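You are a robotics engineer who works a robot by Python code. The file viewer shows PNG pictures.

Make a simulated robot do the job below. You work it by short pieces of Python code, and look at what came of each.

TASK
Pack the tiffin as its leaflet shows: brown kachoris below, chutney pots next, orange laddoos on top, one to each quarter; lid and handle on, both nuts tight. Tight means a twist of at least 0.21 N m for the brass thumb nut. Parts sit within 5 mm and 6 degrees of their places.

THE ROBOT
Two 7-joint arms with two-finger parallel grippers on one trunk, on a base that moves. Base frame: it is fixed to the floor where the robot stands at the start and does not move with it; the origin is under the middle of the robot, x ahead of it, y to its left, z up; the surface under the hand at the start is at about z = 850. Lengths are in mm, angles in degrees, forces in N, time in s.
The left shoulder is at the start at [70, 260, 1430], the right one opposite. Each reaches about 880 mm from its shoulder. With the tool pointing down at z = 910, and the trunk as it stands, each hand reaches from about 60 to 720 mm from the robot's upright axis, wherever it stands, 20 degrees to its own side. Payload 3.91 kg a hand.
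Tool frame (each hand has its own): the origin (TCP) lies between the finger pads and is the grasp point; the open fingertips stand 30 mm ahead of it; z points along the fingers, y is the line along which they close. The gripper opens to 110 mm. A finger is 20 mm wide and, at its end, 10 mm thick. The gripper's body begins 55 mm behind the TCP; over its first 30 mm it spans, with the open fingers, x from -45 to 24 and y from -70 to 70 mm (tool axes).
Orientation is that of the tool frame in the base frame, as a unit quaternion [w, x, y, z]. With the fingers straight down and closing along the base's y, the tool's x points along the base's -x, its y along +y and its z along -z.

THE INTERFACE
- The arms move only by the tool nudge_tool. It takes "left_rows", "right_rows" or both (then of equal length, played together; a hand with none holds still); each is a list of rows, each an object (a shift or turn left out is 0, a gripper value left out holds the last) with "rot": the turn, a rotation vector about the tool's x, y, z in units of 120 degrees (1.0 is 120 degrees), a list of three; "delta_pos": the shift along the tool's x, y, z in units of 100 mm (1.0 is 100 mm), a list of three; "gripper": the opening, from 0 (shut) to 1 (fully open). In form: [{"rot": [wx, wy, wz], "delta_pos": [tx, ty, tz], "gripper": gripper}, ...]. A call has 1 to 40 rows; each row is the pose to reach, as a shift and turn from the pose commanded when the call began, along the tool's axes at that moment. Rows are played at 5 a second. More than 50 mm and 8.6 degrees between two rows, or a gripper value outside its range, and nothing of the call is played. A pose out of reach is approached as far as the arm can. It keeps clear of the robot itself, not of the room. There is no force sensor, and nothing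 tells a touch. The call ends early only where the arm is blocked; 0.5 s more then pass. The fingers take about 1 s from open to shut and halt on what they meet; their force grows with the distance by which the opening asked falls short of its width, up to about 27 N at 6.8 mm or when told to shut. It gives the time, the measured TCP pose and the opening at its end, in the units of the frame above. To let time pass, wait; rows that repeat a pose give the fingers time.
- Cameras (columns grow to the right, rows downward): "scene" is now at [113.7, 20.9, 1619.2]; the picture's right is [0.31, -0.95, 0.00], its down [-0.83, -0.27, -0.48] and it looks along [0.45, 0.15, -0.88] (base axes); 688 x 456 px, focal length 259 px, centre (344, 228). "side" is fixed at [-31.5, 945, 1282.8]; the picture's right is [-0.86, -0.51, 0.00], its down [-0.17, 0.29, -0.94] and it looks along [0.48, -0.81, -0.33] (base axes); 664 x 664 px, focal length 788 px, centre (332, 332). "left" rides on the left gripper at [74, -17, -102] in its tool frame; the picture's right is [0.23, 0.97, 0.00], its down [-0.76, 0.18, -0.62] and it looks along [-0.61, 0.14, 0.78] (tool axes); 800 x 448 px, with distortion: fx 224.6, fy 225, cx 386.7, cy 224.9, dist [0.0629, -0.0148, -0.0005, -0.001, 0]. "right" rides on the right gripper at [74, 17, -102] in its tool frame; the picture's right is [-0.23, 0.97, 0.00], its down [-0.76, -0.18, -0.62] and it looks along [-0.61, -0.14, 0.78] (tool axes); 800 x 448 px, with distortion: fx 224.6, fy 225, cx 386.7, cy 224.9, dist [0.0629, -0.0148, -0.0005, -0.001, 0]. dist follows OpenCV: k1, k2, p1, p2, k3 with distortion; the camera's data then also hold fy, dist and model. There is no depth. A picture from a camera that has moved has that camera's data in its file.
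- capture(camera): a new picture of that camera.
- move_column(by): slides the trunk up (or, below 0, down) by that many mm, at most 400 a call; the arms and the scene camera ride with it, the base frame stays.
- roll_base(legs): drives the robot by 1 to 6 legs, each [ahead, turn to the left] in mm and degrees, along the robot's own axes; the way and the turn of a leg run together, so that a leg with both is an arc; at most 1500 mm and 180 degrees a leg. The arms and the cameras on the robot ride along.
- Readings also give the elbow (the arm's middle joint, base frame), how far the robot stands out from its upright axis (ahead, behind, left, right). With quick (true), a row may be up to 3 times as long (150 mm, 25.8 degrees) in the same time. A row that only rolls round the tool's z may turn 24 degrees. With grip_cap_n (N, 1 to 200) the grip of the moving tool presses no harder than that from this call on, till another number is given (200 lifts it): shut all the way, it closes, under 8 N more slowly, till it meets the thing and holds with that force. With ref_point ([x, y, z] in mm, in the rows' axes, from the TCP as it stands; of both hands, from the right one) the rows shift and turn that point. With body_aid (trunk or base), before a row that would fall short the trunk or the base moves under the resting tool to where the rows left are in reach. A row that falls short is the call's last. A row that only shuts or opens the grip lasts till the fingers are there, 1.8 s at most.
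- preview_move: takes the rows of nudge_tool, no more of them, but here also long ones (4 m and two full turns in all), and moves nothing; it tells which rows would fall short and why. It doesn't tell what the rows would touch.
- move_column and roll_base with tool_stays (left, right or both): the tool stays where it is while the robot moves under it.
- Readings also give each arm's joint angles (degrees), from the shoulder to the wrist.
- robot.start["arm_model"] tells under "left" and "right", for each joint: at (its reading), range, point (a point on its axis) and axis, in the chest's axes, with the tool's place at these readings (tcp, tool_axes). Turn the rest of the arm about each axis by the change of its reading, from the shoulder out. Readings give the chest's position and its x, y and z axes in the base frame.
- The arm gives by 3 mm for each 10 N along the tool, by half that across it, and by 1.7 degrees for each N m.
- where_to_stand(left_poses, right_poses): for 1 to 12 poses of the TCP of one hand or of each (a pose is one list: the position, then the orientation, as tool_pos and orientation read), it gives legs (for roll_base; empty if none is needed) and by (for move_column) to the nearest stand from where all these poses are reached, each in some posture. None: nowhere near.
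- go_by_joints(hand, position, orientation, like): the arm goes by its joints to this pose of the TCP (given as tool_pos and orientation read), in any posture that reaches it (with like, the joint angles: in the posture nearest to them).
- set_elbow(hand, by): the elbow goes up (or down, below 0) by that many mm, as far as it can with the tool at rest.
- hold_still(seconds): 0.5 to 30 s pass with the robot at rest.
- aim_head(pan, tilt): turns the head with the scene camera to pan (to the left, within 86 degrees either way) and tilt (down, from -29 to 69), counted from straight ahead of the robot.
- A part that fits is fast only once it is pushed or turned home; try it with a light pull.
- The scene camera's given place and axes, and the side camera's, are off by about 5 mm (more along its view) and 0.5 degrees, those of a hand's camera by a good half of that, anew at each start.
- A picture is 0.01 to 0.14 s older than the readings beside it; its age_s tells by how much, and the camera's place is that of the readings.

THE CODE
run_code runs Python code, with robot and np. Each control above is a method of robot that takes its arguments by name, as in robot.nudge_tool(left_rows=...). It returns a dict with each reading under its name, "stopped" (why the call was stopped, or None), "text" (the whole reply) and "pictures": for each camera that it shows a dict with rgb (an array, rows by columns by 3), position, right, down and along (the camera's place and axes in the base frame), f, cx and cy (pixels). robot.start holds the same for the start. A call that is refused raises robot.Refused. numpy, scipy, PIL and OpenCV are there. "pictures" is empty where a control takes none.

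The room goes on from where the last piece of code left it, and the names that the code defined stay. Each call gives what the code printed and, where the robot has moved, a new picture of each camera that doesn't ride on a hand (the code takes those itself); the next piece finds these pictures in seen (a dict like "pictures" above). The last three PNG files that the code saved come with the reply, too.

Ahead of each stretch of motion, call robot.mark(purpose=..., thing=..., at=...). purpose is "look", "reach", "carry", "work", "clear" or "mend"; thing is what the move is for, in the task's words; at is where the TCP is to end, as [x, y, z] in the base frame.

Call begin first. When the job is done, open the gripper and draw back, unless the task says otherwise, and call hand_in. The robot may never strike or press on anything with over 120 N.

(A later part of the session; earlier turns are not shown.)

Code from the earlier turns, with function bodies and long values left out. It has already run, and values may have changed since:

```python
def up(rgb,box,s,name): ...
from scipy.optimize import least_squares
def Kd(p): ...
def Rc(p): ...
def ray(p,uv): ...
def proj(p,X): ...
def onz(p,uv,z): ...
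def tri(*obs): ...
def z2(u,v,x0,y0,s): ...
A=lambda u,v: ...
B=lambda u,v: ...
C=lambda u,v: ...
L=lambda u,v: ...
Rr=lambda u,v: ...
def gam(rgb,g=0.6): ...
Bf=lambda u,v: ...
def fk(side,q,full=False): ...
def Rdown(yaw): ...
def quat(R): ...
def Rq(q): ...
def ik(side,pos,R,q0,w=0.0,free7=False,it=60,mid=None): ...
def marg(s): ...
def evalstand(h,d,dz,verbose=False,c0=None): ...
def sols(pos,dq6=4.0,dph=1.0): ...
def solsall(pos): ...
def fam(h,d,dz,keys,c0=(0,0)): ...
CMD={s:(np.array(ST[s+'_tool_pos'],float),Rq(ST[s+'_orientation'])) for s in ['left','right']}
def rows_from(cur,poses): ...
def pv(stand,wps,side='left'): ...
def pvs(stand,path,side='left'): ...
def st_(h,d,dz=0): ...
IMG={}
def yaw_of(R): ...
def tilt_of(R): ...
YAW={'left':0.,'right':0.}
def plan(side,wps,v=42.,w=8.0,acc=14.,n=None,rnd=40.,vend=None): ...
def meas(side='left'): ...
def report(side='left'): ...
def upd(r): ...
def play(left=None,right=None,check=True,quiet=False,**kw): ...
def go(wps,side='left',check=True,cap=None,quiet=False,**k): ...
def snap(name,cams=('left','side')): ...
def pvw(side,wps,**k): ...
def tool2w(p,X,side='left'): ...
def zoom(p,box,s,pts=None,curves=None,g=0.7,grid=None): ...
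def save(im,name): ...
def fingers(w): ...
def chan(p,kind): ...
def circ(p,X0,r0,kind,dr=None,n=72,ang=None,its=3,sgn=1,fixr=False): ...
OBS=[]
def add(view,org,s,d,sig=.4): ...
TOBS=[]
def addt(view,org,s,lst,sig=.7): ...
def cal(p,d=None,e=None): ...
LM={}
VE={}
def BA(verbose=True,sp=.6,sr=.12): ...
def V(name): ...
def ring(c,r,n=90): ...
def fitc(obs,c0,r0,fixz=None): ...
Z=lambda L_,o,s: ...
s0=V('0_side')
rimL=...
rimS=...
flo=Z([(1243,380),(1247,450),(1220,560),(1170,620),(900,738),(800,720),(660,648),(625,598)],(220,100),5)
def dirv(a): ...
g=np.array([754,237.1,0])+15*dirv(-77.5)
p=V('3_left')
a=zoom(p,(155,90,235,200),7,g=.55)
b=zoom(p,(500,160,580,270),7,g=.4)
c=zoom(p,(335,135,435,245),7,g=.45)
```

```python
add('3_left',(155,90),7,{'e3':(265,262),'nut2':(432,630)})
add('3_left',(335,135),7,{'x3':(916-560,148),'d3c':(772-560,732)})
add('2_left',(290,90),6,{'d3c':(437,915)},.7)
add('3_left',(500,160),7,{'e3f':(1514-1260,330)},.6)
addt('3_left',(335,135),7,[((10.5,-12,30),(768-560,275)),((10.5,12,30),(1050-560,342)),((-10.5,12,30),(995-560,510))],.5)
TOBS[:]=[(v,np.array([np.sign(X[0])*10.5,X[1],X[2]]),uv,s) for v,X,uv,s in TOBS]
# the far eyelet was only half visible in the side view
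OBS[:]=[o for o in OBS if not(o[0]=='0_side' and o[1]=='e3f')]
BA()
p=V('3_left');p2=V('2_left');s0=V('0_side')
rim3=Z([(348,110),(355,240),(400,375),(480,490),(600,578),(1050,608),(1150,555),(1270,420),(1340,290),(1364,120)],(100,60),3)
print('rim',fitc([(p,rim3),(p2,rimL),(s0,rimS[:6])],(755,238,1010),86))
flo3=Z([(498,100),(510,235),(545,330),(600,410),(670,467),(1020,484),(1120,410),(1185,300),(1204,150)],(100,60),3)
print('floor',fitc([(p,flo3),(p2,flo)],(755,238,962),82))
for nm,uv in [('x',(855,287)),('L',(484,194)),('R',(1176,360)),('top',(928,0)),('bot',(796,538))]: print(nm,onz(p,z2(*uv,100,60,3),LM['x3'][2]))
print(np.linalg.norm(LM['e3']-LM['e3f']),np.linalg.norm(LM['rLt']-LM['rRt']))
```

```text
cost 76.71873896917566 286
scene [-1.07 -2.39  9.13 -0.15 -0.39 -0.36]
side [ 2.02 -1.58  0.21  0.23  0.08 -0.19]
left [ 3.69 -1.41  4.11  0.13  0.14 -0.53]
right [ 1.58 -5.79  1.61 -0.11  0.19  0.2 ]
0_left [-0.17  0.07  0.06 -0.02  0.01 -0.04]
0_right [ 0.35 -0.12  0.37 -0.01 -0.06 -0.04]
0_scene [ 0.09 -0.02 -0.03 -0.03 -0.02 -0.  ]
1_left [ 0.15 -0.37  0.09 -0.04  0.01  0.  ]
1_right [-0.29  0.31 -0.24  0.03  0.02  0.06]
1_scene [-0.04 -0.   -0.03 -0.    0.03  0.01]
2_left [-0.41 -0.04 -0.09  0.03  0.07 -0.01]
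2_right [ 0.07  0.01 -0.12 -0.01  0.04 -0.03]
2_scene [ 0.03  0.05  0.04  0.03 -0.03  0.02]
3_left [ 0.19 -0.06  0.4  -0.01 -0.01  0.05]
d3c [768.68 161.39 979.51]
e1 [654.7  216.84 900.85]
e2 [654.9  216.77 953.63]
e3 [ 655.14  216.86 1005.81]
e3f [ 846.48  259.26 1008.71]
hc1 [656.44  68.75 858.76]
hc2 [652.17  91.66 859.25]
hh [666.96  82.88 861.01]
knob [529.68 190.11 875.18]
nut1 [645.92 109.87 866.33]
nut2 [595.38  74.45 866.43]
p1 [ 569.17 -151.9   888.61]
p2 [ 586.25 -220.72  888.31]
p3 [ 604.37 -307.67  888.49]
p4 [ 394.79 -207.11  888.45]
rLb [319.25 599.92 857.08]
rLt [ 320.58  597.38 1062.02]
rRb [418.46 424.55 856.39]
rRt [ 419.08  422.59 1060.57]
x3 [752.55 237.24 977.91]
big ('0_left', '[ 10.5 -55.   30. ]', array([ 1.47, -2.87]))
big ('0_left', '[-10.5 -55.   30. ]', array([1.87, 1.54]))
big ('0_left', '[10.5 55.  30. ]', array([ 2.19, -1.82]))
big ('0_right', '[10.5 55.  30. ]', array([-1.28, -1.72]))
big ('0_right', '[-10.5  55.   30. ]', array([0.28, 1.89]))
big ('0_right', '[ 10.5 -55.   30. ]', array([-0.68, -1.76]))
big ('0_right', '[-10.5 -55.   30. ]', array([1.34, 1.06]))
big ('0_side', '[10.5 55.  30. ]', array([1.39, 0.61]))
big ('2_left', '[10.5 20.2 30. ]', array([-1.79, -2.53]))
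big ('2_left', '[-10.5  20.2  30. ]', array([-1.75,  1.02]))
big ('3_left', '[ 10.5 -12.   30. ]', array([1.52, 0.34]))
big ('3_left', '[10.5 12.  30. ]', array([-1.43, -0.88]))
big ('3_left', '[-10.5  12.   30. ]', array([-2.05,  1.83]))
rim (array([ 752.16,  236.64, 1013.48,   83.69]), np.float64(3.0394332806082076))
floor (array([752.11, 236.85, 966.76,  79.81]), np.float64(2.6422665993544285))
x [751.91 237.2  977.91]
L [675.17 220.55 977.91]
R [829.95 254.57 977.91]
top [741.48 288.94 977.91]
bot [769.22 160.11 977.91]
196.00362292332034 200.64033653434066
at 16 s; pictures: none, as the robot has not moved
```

```python
TOBS[:]=[(v,np.array([np.sign(X[0])*9.3,X[1]+np.sign(X[1])*.7,X[2]]),uv,max(s,.8)) for v,X,uv,s in TOBS]
BA()
p=V('3_left');p2=V('2_left');s0=V('0_side')
print('rim',fitc([(p,rim3),(p2,rimL),(s0,rimS[:6])],(755,238,1010),86))
print('floor',fitc([(p,flo3),(p2,flo)],(755,238,962),82))
for nm,uv in [('x',(855,287)),('L',(484,194)),('R',(1176,360)),('top',(928,0)),('bot',(796,538))]: print(nm,onz(p,z2(*uv,100,60,3),LM['x3'][2]))
for z in (1005,1006,1007,1008):
    a,b=onz(p,z2(265,262,155,90,7),z),onz(p,z2(1514-1260,330,500,160,7),z); print(z,a,b,(a+b)/2,np.linalg.norm(a-b))
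```

```text
cost 35.367557412115026 286
scene [-1.18 -2.19  7.93 -0.14 -0.39 -0.34]
side [ 1.37 -1.64 -0.78  0.24  0.13 -0.22]
left [ 3.83 -1.08  2.98  0.17  0.14 -0.52]
right [ 1.8  -5.53  0.69 -0.08  0.14  0.2 ]
0_left [-0.11  0.22  0.    0.02  0.   -0.03]
0_right [ 0.3  -0.2   0.3  -0.02 -0.06 -0.03]
0_scene [ 0.08 -0.   -0.02 -0.02 -0.01  0.  ]
1_left [ 0.13 -0.39  0.07 -0.05  0.01  0.  ]
1_right [-0.25  0.43 -0.21  0.04  0.02  0.07]
1_scene [-0.04  0.01 -0.03  0.01  0.03  0.02]
2_left [-0.44 -0.05 -0.08  0.01  0.07 -0.01]
2_right [ 0.08 -0.05 -0.11 -0.02  0.03 -0.04]
2_scene [ 0.01  0.01  0.03  0.01 -0.02  0.  ]
3_left [ 0.2  -0.11  0.37 -0.02 -0.    0.05]
d3c [768.76 161.35 979.83]
e1 [654.36 217.1  901.15]
e2 [654.59 216.98 953.97]
e3 [ 654.81  217.12 1006.41]
e3f [ 847.13  259.55 1008.97]
hc1 [656.03  68.85 859.15]
hc2 [651.77  91.78 859.63]
hh [666.57  82.98 861.38]
knob [529.11 190.38 875.72]
nut1 [645.51 110.   866.72]
nut2 [594.91  74.56 866.85]
p1 [ 568.64 -151.96  889.15]
p2 [ 585.72 -220.82  888.86]
p3 [ 603.86 -307.92  888.99]
p4 [ 394.12 -207.08  889.13]
rLb [318.8  600.62 857.55]
rLt [ 320.23  598.23 1062.47]
rRb [418.04 425.05 856.78]
rRt [ 418.81  423.17 1060.96]
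x3 [752.59 237.48 978.18]
big ('0_left', '[  9.3 -55.7  30. ]', array([ 0.8 , -0.99]))
big ('0_left', '[ -9.3 -55.7  30. ]', array([ 1.17, -0.35]))
big ('0_left', '[ 9.3 55.7 30. ]', array([ 1.46, -0.2 ]))
big ('0_left', '[-9.3 55.7 30. ]', array([ 1.57, -0.54]))
big ('2_left', '[ 9.3 20.9 30. ]', array([-1.82, -0.69]))
big ('3_left', '[  9.3 -12.7  30. ]', array([-0.01,  1.87]))
big ('3_left', '[ 9.3 12.7 30. ]', array([-1.28,  0.97]))
rim (array([ 752.23,  236.74, 1013.79,   84.08]), np.float64(3.0711053074398507))
floor (array([752.1 , 237.09, 966.98,  80.14]), np.float64(2.729901508972091))
x [751.94 237.45 978.18]
L [674.81 220.72 978.18]
R [830.37 254.89 978.18]
top [741.47 289.45 978.18]
bot [769.31 160.01 978.18]
1005 [ 654.01  216.3  1005.  ] [ 850.99  258.53 1005.  ] [ 752.5   237.42 1005.  ] 201.45760746452405
1006 [ 654.6   216.91 1006.  ] [ 850.   258.8 1006. ] [ 752.3   237.85 1006.  ] 199.83487268131265
1007 [ 655.19  217.52 1007.  ] [ 849.    259.06 1007.  ] [ 752.1   238.29 1007.  ] 198.21213789810113
1008 [ 655.79  218.12 1008.  ] [ 848.01  259.33 1008.  ] [ 751.9   238.73 1008.  ] 196.5894031148897
at 16 s; pictures: none, as the robot has not moved
```

```python
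def grip(w,cap=None,side='left',n=1,quiet=False):
    p,R=CMD[side]; kw={'grip_cap_n':cap} if cap else {}
    return play(**{side:[(p,R,w,YAW[side])]*n},check=False,quiet=quiet,**kw)
def off(): return meas()[0]-CMD['left'][0]
g=np.array([752.2,237.3,997.2])+15*dirv(-77.7)-off()
go([(*g,-77.55,14)],v=20,acc=8)
grip(0)
l,sd=snap('4')
p=V('4_left')
save(zoom(p,(100,60,660,330),3,g=.6),'a.png')
```

```text
left t 18.0 pos [753.6 222.8 997.7] yaw -77.66 tilt [-0.23 -0.11] w 14.0 | meas-cmd [-2.34 -0.6  -0.1 ] [-0.23 -0.11 -0.11] | q [82.0, 83.3, -120.5, 80.5, -51.7, 5.0, 55.7] stopped None
left t 18.6 pos [753.6 222.8 997.8] yaw -77.82 tilt [-0.23 -0.11] w 2.4 | meas-cmd [-2.34 -0.6   0.  ] [-0.23 -0.11 -0.27] | q [82.0, 83.3, -120.5, 80.4, -51.7, 5.1, 55.6] stopped None
at 19 s; pictures: scene, side, a.png
```

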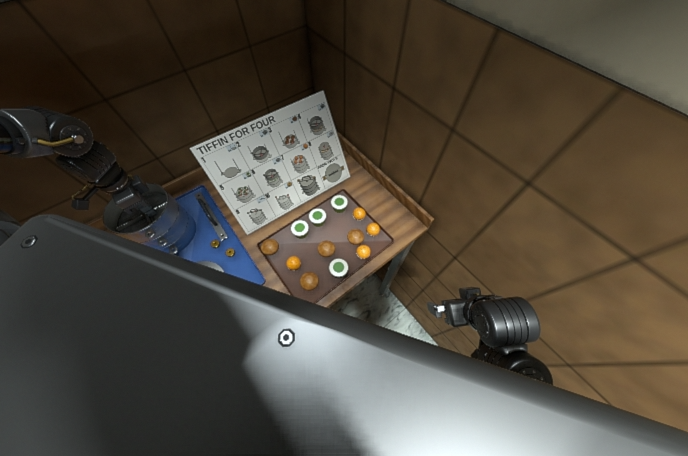

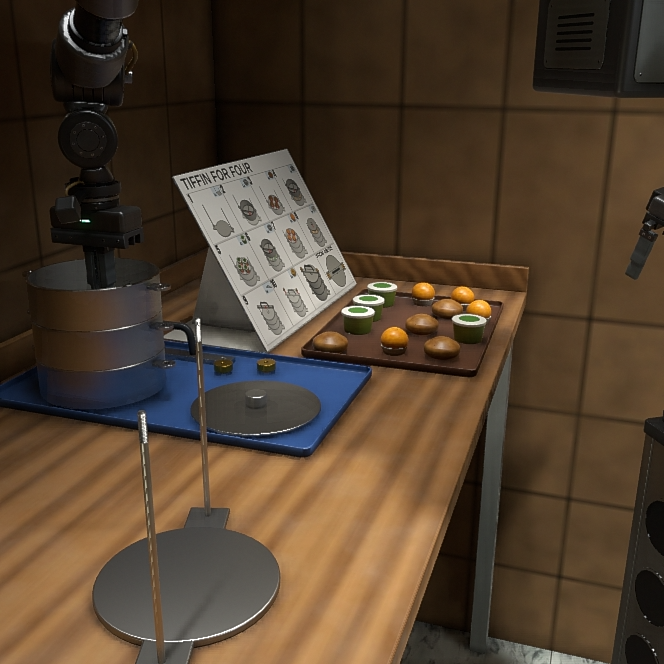

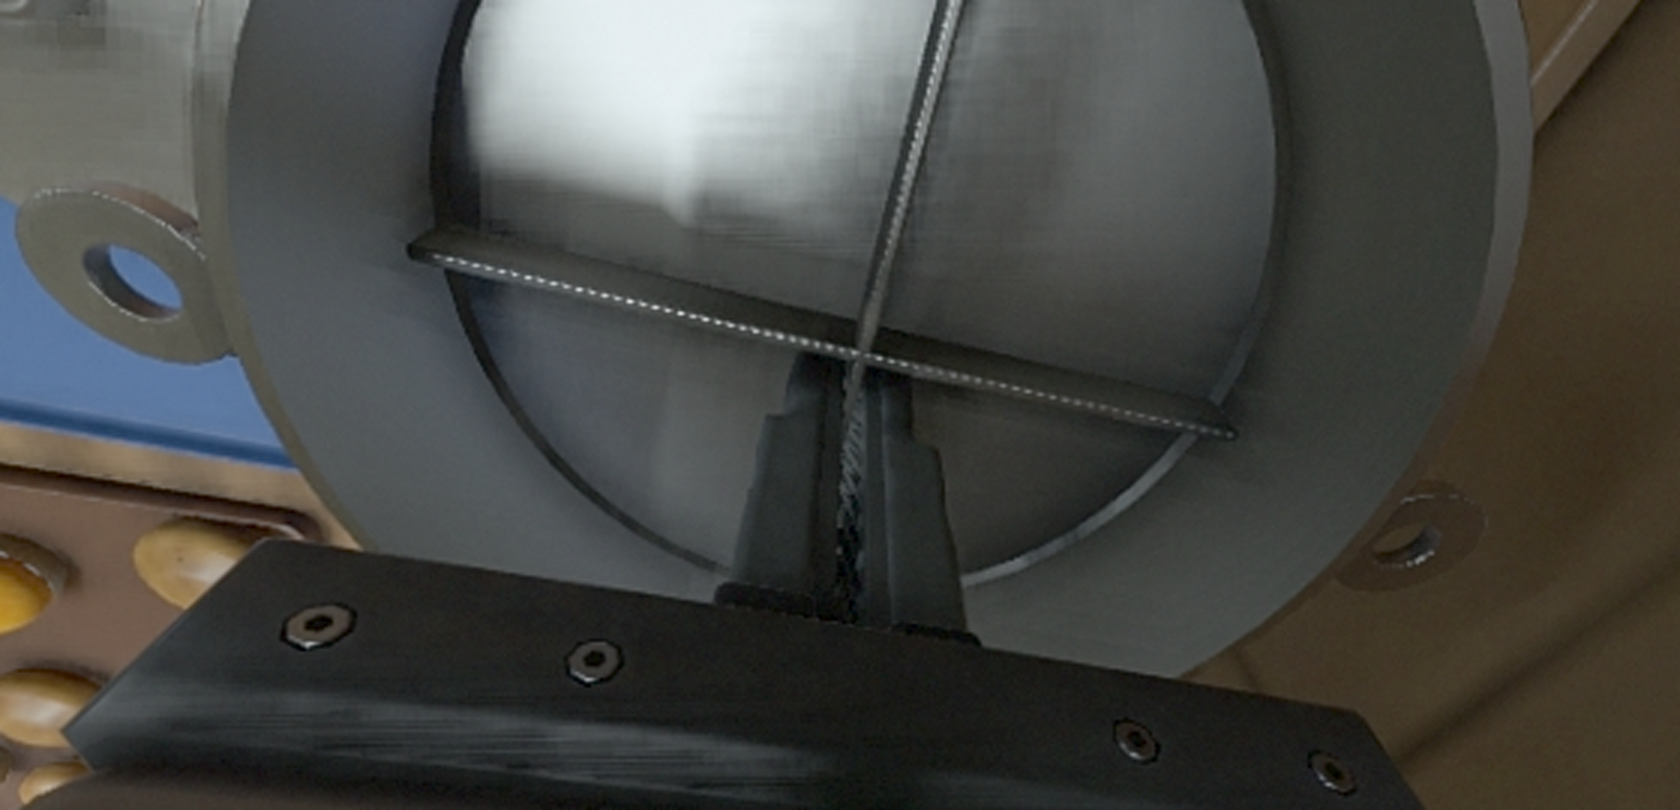

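```python
robot.mark(purpose='carry',thing='first tin onto the rods',at=[356,503,895])
c=CMD['left'][0]
go([(c[0],c[1],c[2]+35,YAW['left'])],v=20,acc=7)
l,sd=snap('5')
save(zoom(V('5_left'),(100,60,660,330),3,g=.6),'a.png')
save(zoom(V('5_side'),(10,180,200,420),4,g=.6),'b.png')
```

```text
left t 19.9 pos [ 754.4  223.3 1033.3] yaw -77.66 tilt [-0.23 -0.11] w 2.4 | meas-cmd [-1.54 -0.1   0.5 ] [-0.23 -0.11 -0.11] | q [86.5, 86.5, -116.6, 83.3, -59.9, 3.2, 54.2] stopped None
at 20 s; pictures: scene, side, a.png, b.png
```

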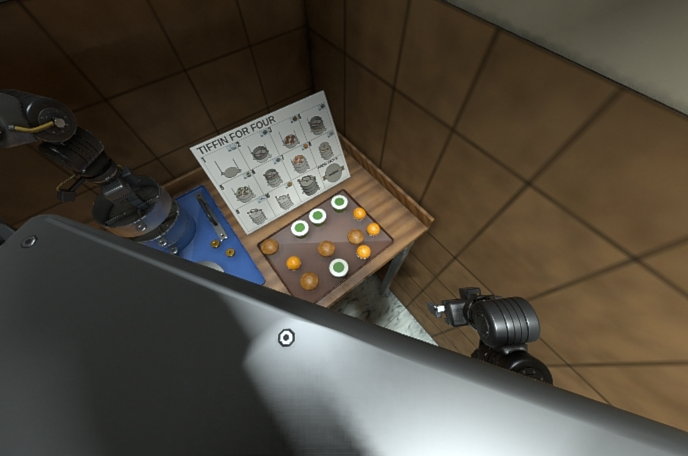

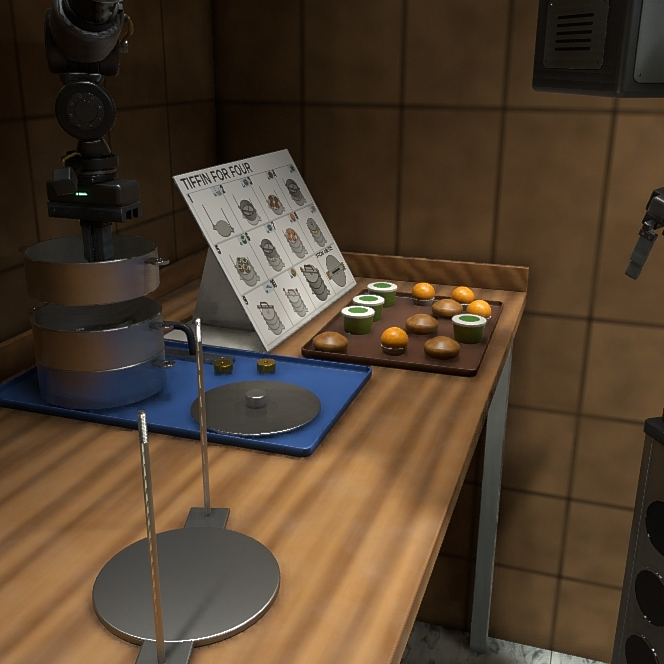

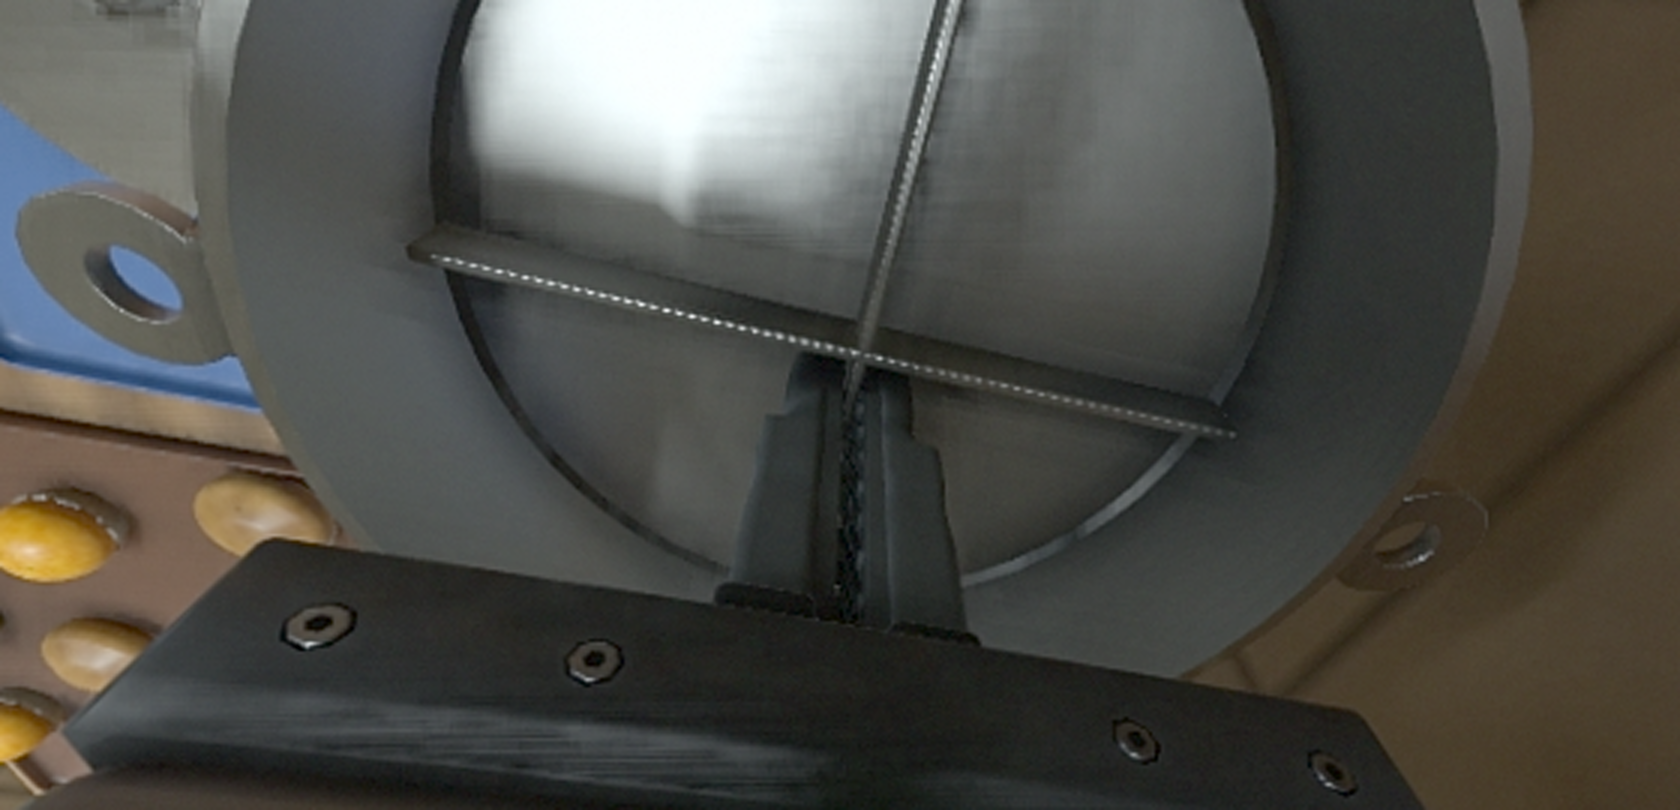

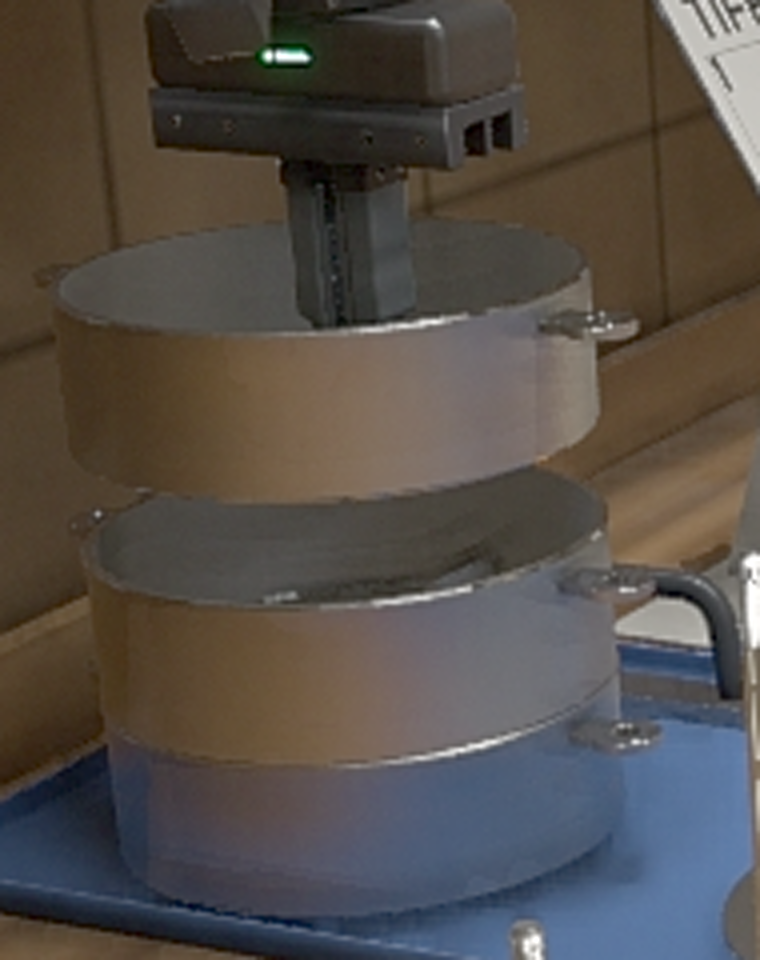

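```python
def intool(p,uv,zt):
    st=p['st'];R=Rq(st['left_orientation']);t=np.array(st['left_tool_pos'])
    q=cal(IMG_of(p)); o,v=ray(q,uv); o=R.T@(o-t); v=R.T@v; return o+v*(zt-o[2])/v[2]
def IMG_of(p):
    for k,q in IMG.items():
        if q['rgb'] is p['rgb']: return q
p=V('5_left')
for zt in (-6,-7,-8,-9):
    a,b=intool(p,z2(133,283,100,60,3),zt),intool(p,z2(1405,545,100,60,3),zt); print(a,b,np.linalg.norm(a-b))
TC=(LM['rLt']+LM['rRt'])/2; d=LM['rLt']-LM['rRt']; TA=np.degrees(np.arctan2(d[1],d[0])); print(TC,TA)
y=TA-270; g=TC+15*dirv(y)
go([(740,250,1075,-85),(560,430,1125,-125),(g[0],g[1],1120,y),(g[0],g[1],1075,y)],v=36,acc=9,rnd=[60,120,45])
l,sd=snap('6')
p=V('6_left')
save(zoom(p,(100,60,660,330),3,proj(p,[LM['rLt'],LM['rRt']]),g=.6),'a.png')
p=V('6_side')
save(zoom(p,(40,230,320,500),4,proj(p,[LM['rLt'],LM['rRt']]),g=.6),'b.png')
```

```text
[ 12.57 -99.46  -6.  ] [ 12.4  102.74  -6.  ] 202.19663935083236
[ 13.21 -98.51  -7.  ] [ 13.04 101.51  -7.  ] 200.0207913905705
[ 13.84 -97.57  -8.  ] [ 13.68 100.27  -8.  ] 197.8449434303087
[ 14.48 -96.63  -9.  ] [14.32 99.04 -9.  ] 195.66909547004687
[ 369.52  510.7  1061.72] 119.38549576129624
left t 24.2 pos [ 355.1  503.7 1073.8] yaw -150.68 tilt [ 0.03 -0.11] w 2.4 | meas-cmd [-1.35  0.36 -1.2 ] [ 0.03 -0.11 -0.06] | q [60.3, 141.9, -137.4, 109.4, -21.4, 4.9, -56.9] stopped None
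at 24 s; pictures: scene, side, a.png, b.png
```

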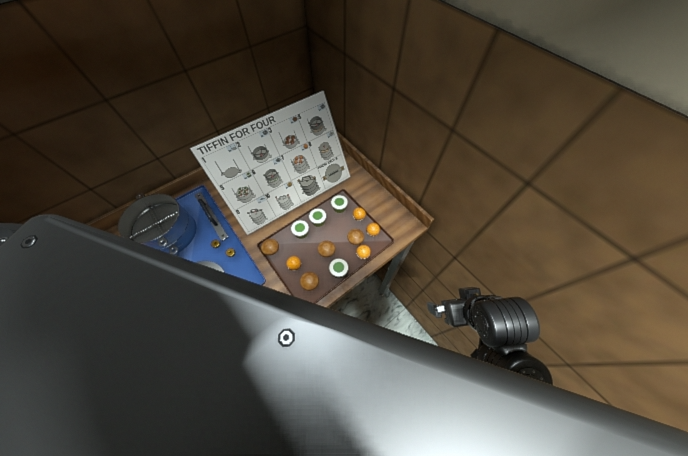

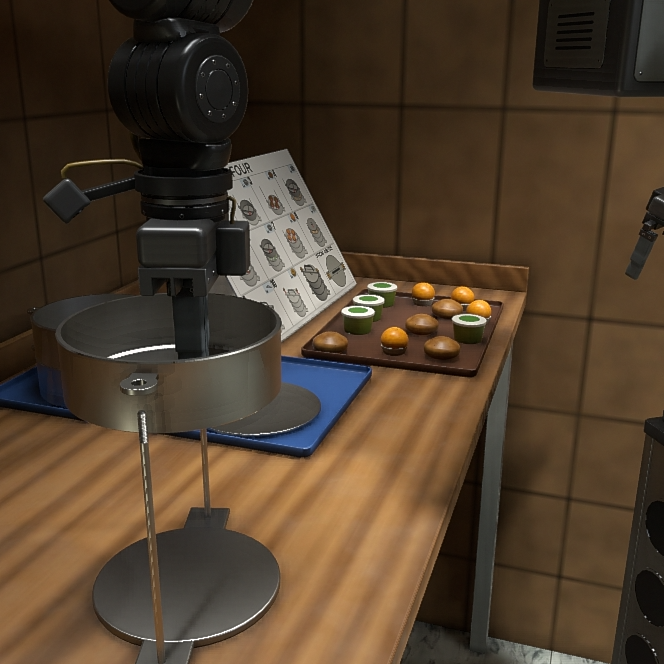

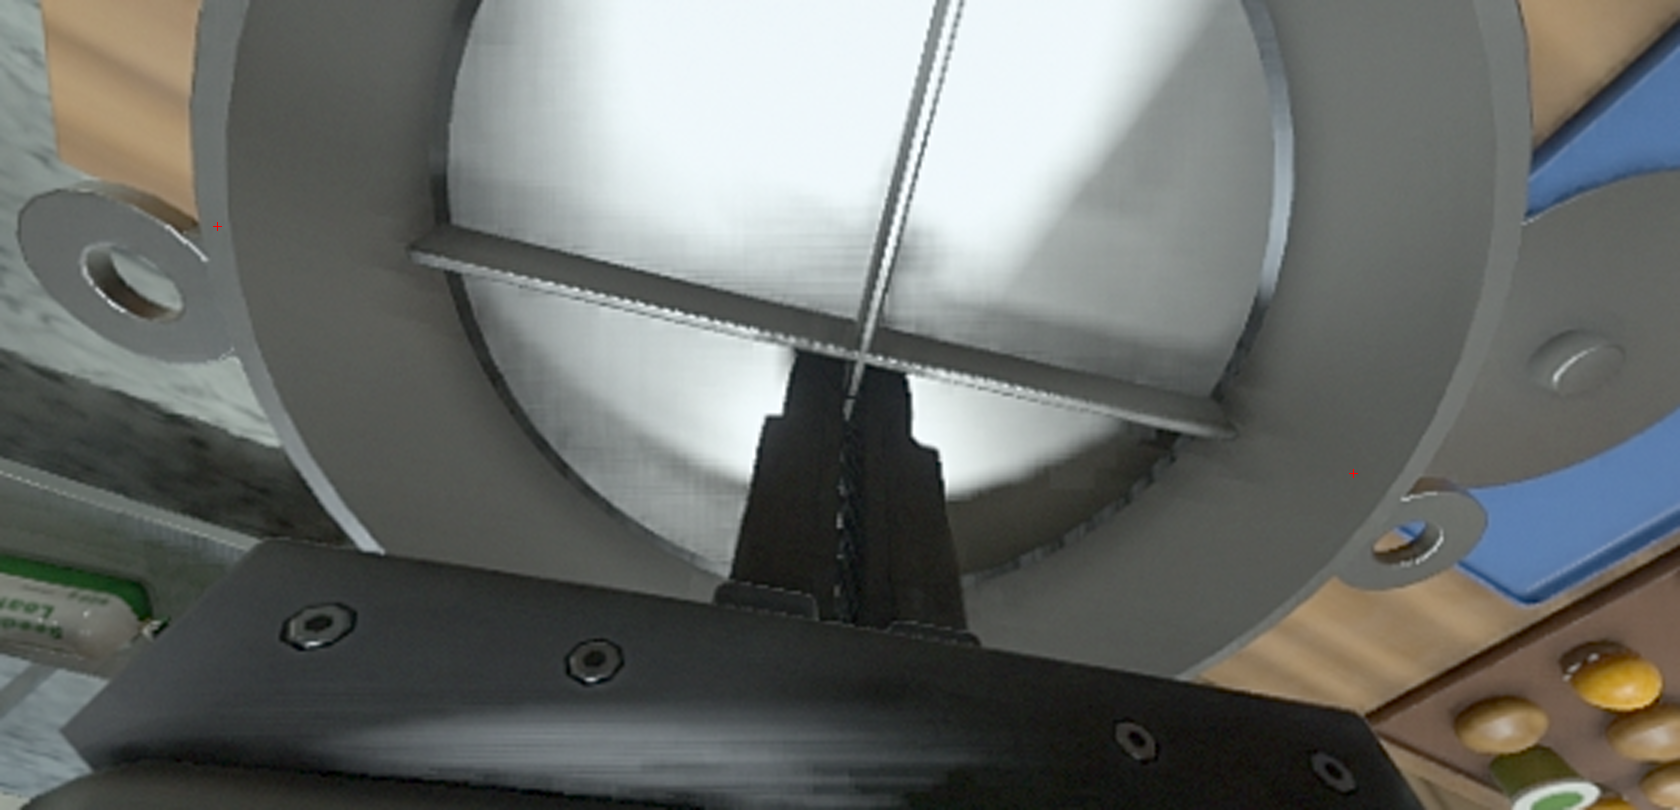

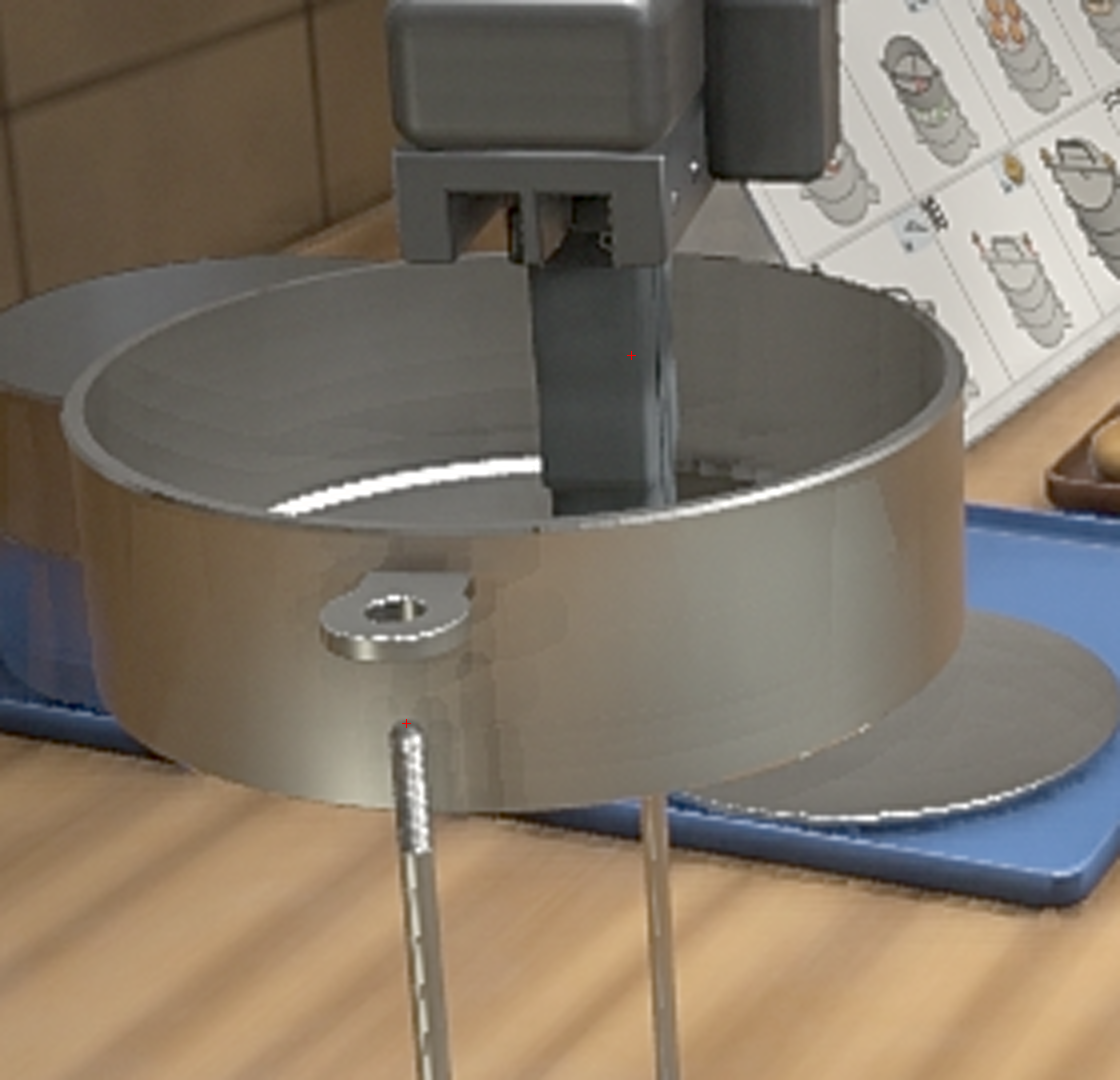

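```python
p=V('6_left'); print(tool2w(p,[(13.15,-98.7,-6.8),(13.05,101.7,-6.8)]),LM['rLt'],LM['rRt'])
print(proj(V('6_side'),tool2w(p,[(13.15,-98.7,-6.8)])),z2(395,608,40,230,4))
a=zoom(V('0_left'),(430,0,620,65),8,proj(V('0_left'),[LM['rRb']]),g=.8)
b=zoom(V('1_right'),(710,195,800,295),8,proj(V('1_right'),[LM['rRb'],LM['rRb']+[0,0,50]]),g=.6)
c=zoom(V('0_side'),(170,480,270,580),8,proj(V('0_side'),[LM['rRb']]),g=.6)
save(np.vstack([a,np.hstack([b,c])]),'a.png')
save(zoom(V('0_scene'),(150,185,275,265),12,proj(V('0_scene'),[LM[k] for k in ('rRb','rLb','rRt','rLt')]),g=.7),'b.png')
```

```text
[[ 318.21  596.19 1080.58]
 [ 416.27  421.42 1080.68]] [ 320.23  598.23 1062.47] [ 418.81  423.17 1060.96]
[[143.48 384.79]] (138.375, 381.625)
at 24 s; pictures: a.png, b.png
```

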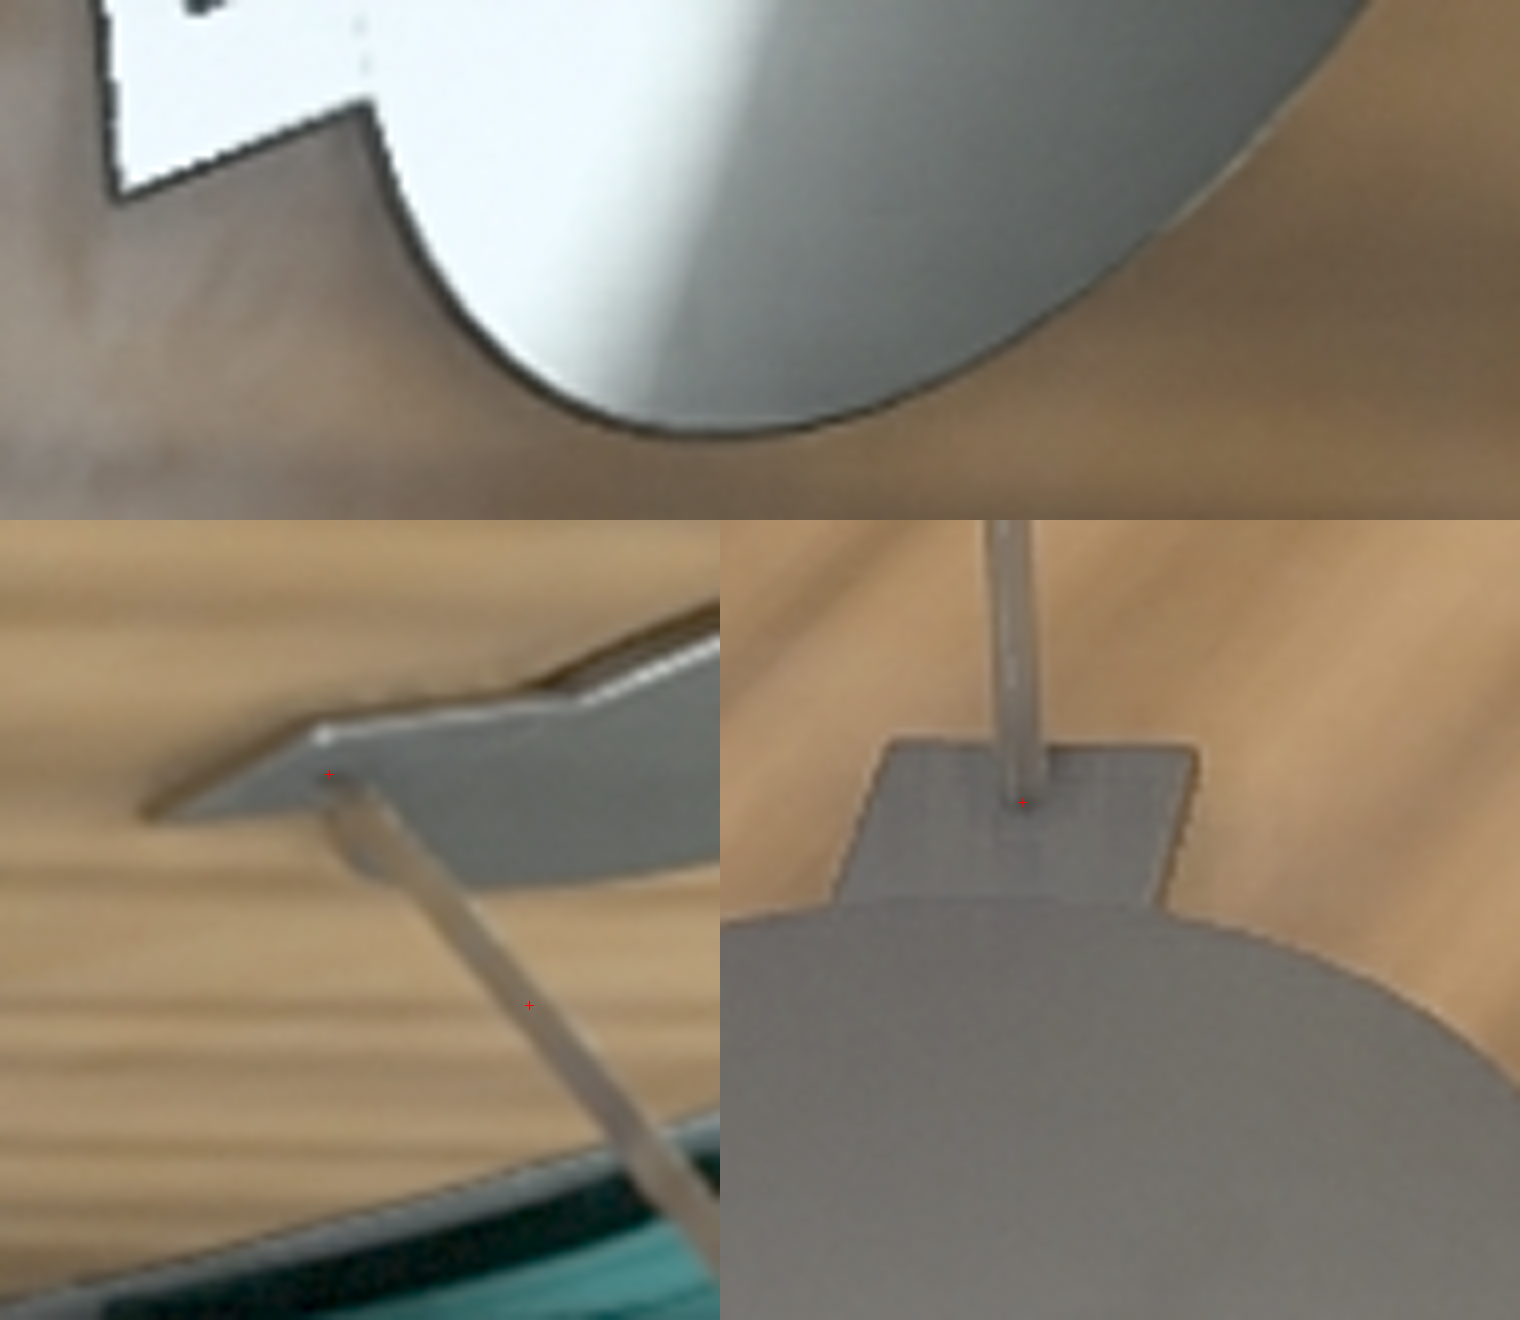

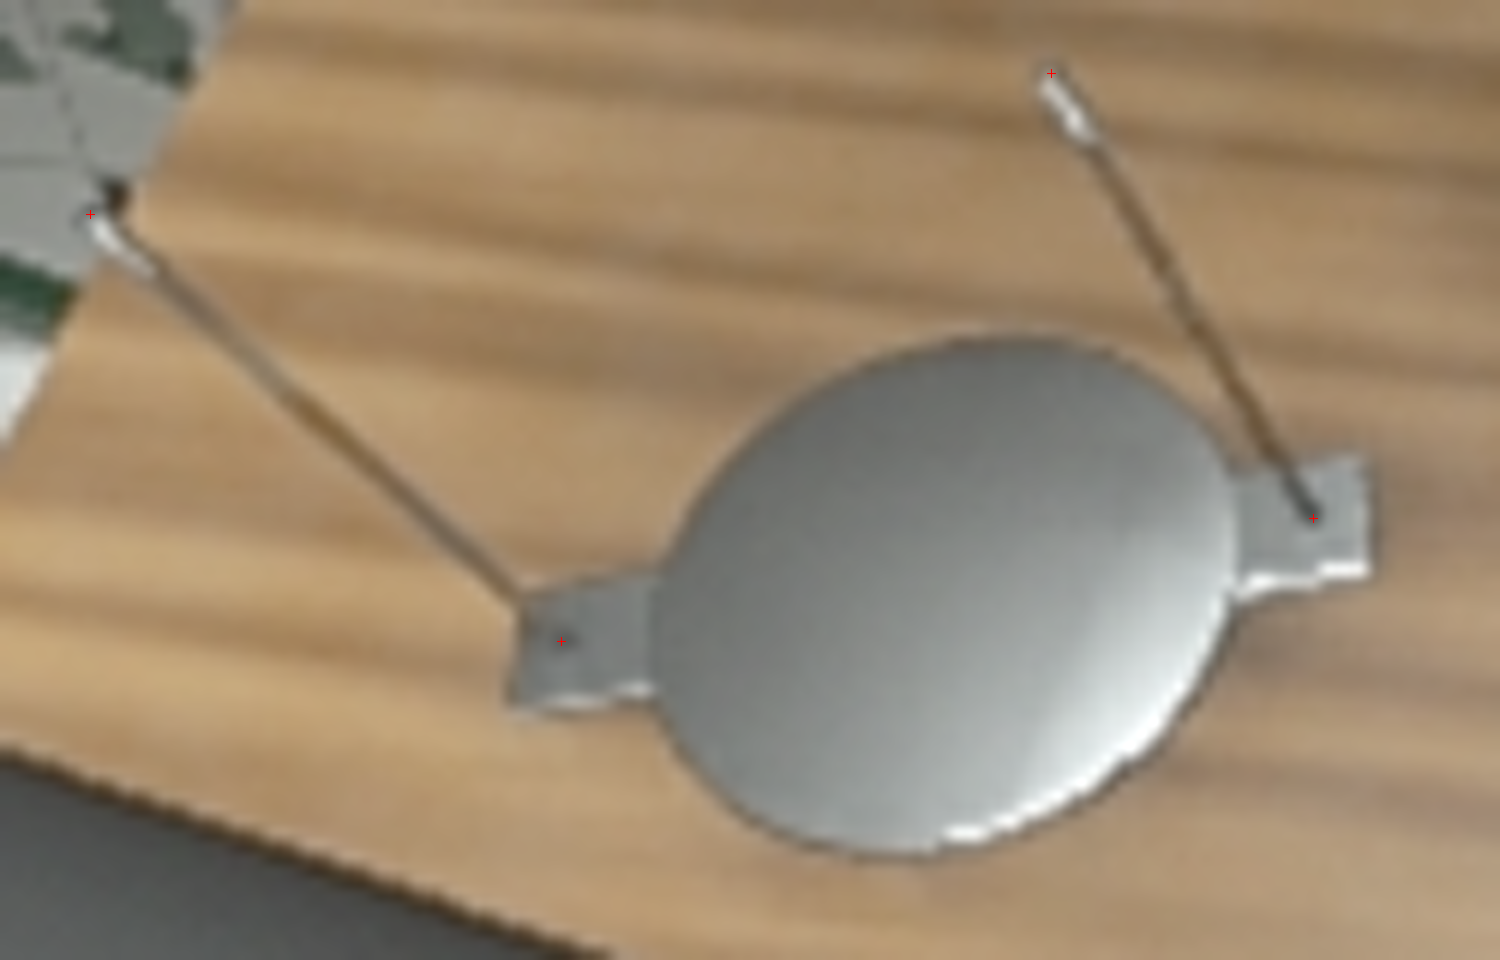

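```python
add('0_left',(430,0),8,{'s1':(122,195)},.5)
add('1_right',(710,195),8,{'s2':(323,737-520),'s1':(157,820-520)},.7)
add('0_side',(170,480),8,{'s1':(890-720,742-520),'s2':(1195-720,750-520)},.5)
add('0_scene',(150,185),12,{'s1':(1363,457),'s2':(1366,572)},.6)
add('6_left',(100,60),3,{'knob':(1586,369)},.6)
addt('6_side',(40,230),4,[((13.15,-98.7,-6.8),(395,608))],.8)
addt('5_side',(10,180),4,[((13.15,-98.7,-6.8),(603,320))],.8)
BA()
p=V('6_left'); print(tool2w(p,[(13.15,-98.7,-6.8),(13.05,101.7,-6.8)]))
# base disc from side + left views
s0=V('0_side');l0=V('0_left');c0=V('0_scene')
dS=Z([(134,1175),(165,1085),(270,990),(430,927),(570,908),(700,922),(820,985),(878,1090),(840,1190),(730,1290),(600,1345),(450,1366),(300,1345),(180,1280)],(60,300),4)
dL=Z([(385,145),(440,280),(560,392),(700,428),(880,403),(1050,313),(1240,160),(1360,12)],(430,0),8)
dC=Z([(680,520),(800,395),(1010,335),(1160,385),(1238,520),(1180,715),(1000,838),(860,857),(720,795),(652,650)],(150,185),12)
print(fitc([(s0,dS),(l0,dL),(c0,dC)],(369,511,860),72), fitc([(s0,dS),(l0,dL)],(369,511,860),72))
```

```text
cost 43.788435871149886 312
scene [-1.51 -0.07  8.19 -0.01 -0.35 -0.52]
side [ 7.27  1.01 -2.67  0.35 -0.16 -0.16]
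left [ 3.44 -1.08  2.38  0.15  0.31 -0.53]
right [ 1.96 -5.86  1.18 -0.17  0.11  0.09]
0_left [-0.38  0.23  0.18 -0.02  0.04 -0.  ]
0_right [ 0.51 -0.05  0.21  0.01 -0.09 -0.  ]
0_scene [ 0.03 -0.06 -0.05 -0.07 -0.01  0.02]
1_left [ 0.01 -0.37  0.   -0.08  0.01  0.  ]
1_right [-0.33  0.32 -0.51 -0.04  0.04  0.06]
1_scene [-0.07  0.02 -0.06  0.01  0.05  0.01]
2_left [-0.57 -0.02 -0.13 -0.    0.07 -0.01]
2_right [ 0.09 -0.09 -0.04 -0.   -0.01 -0.05]
2_scene [ 0.08  0.02  0.08  0.01 -0.07 -0.  ]
3_left [ 0.32 -0.03  0.19 -0.01 -0.01  0.05]
6_left [ 0.06 -0.14  0.2  -0.06 -0.03 -0.  ]
d3c [768.99 161.6  979.92]
e1 [654.46 217.08 900.26]
e2 [654.62 216.93 953.32]
e3 [ 654.68  217.14 1006.24]
e3f [ 847.22  260.06 1009.29]
hc1 [656.42  68.77 858.48]
hc2 [652.12  91.67 858.97]
hh [666.97  82.93 860.72]
knob [528.86 190.04 874.47]
nut1 [645.82 109.9  866.  ]
nut2 [595.21  74.3  866.15]
p1 [ 569.34 -152.08  888.63]
p2 [ 586.6  -220.91  888.4 ]
p3 [ 604.95 -308.02  888.56]
p4 [ 394.57 -207.31  888.51]
rLb [317.12 599.61 854.67]
rLt [ 318.03  597.09 1060.55]
rRb [417.1  424.19 854.76]
rRt [ 417.17  422.37 1059.77]
s1 [440.99 421.09 853.9 ]
s2 [407.59 402.08 853.77]
x3 [752.7  237.73 978.08]
big ('0_left', '[  9.3 -55.7  30. ]', array([ 1.11, -0.88]))
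big ('0_left', '[ -9.3 -55.7  30. ]', array([ 1.39, -0.34]))
big ('0_left', '[-9.3 55.7 30. ]', array([ 1.14, -0.57]))
big ('2_left', '[ 9.3 20.9 30. ]', array([-1.99, -0.58]))
big ('3_left', '[  9.3 -12.7  30. ]', array([0.05, 1.98]))
big ('3_left', '[ 9.3 12.7 30. ]', array([-1.39,  1.07]))
[[ 318.21  596.19 1080.58]
 [ 416.27  421.42 1080.68]]
(array([367.63, 510.32, 853.88,  79.73]), np.float64(1.8148849795426116)) (array([368.  , 510.48, 853.89,  79.43]), np.float64(1.1706897865952612))
at 24 s; pictures: none, as the robot has not moved
```

```python
def rel(d,dyaw=0,g=None,**k):
    c=CMD['left'][0]+np.array(d,float); return go([(*c,YAW['left']+dyaw,g)],**k)
rel((.4,1.6,-14.5),.2,v=10,acc=5)
l,sd=snap('7')
p=V('7_left'); rl=lambda c:[(c[0],c[1],z) for z in (1060,1055,1050,1045,1040)]
RL=np.array([317.7,597.8]);RR=np.array([417.1,423.])
a=zoom(p,(100,105,190,195),8,proj(p,rl(RL)),g=.7);b=zoom(p,(520,190,610,280),8,proj(p,rl(RR)),g=.7)
save(np.hstack([a,b]),'a.png')
p=V('7_side')
save(zoom(p,(110,370,180,450),10,g=.6),'b.png')
```

```text
left t 25.3 pos [ 355.5  506.5 1058.8] yaw -150.68 tilt [0. 0.] w 2.4 | meas-cmd [-1.35  1.56 -1.7 ] [ 0.    0.   -0.26] | q [62.8, 140.9, -139.4, 107.6, -21.1, 4.4, -57.4] stopped None
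at 25 s; pictures: scene, side, a.png, b.png
```

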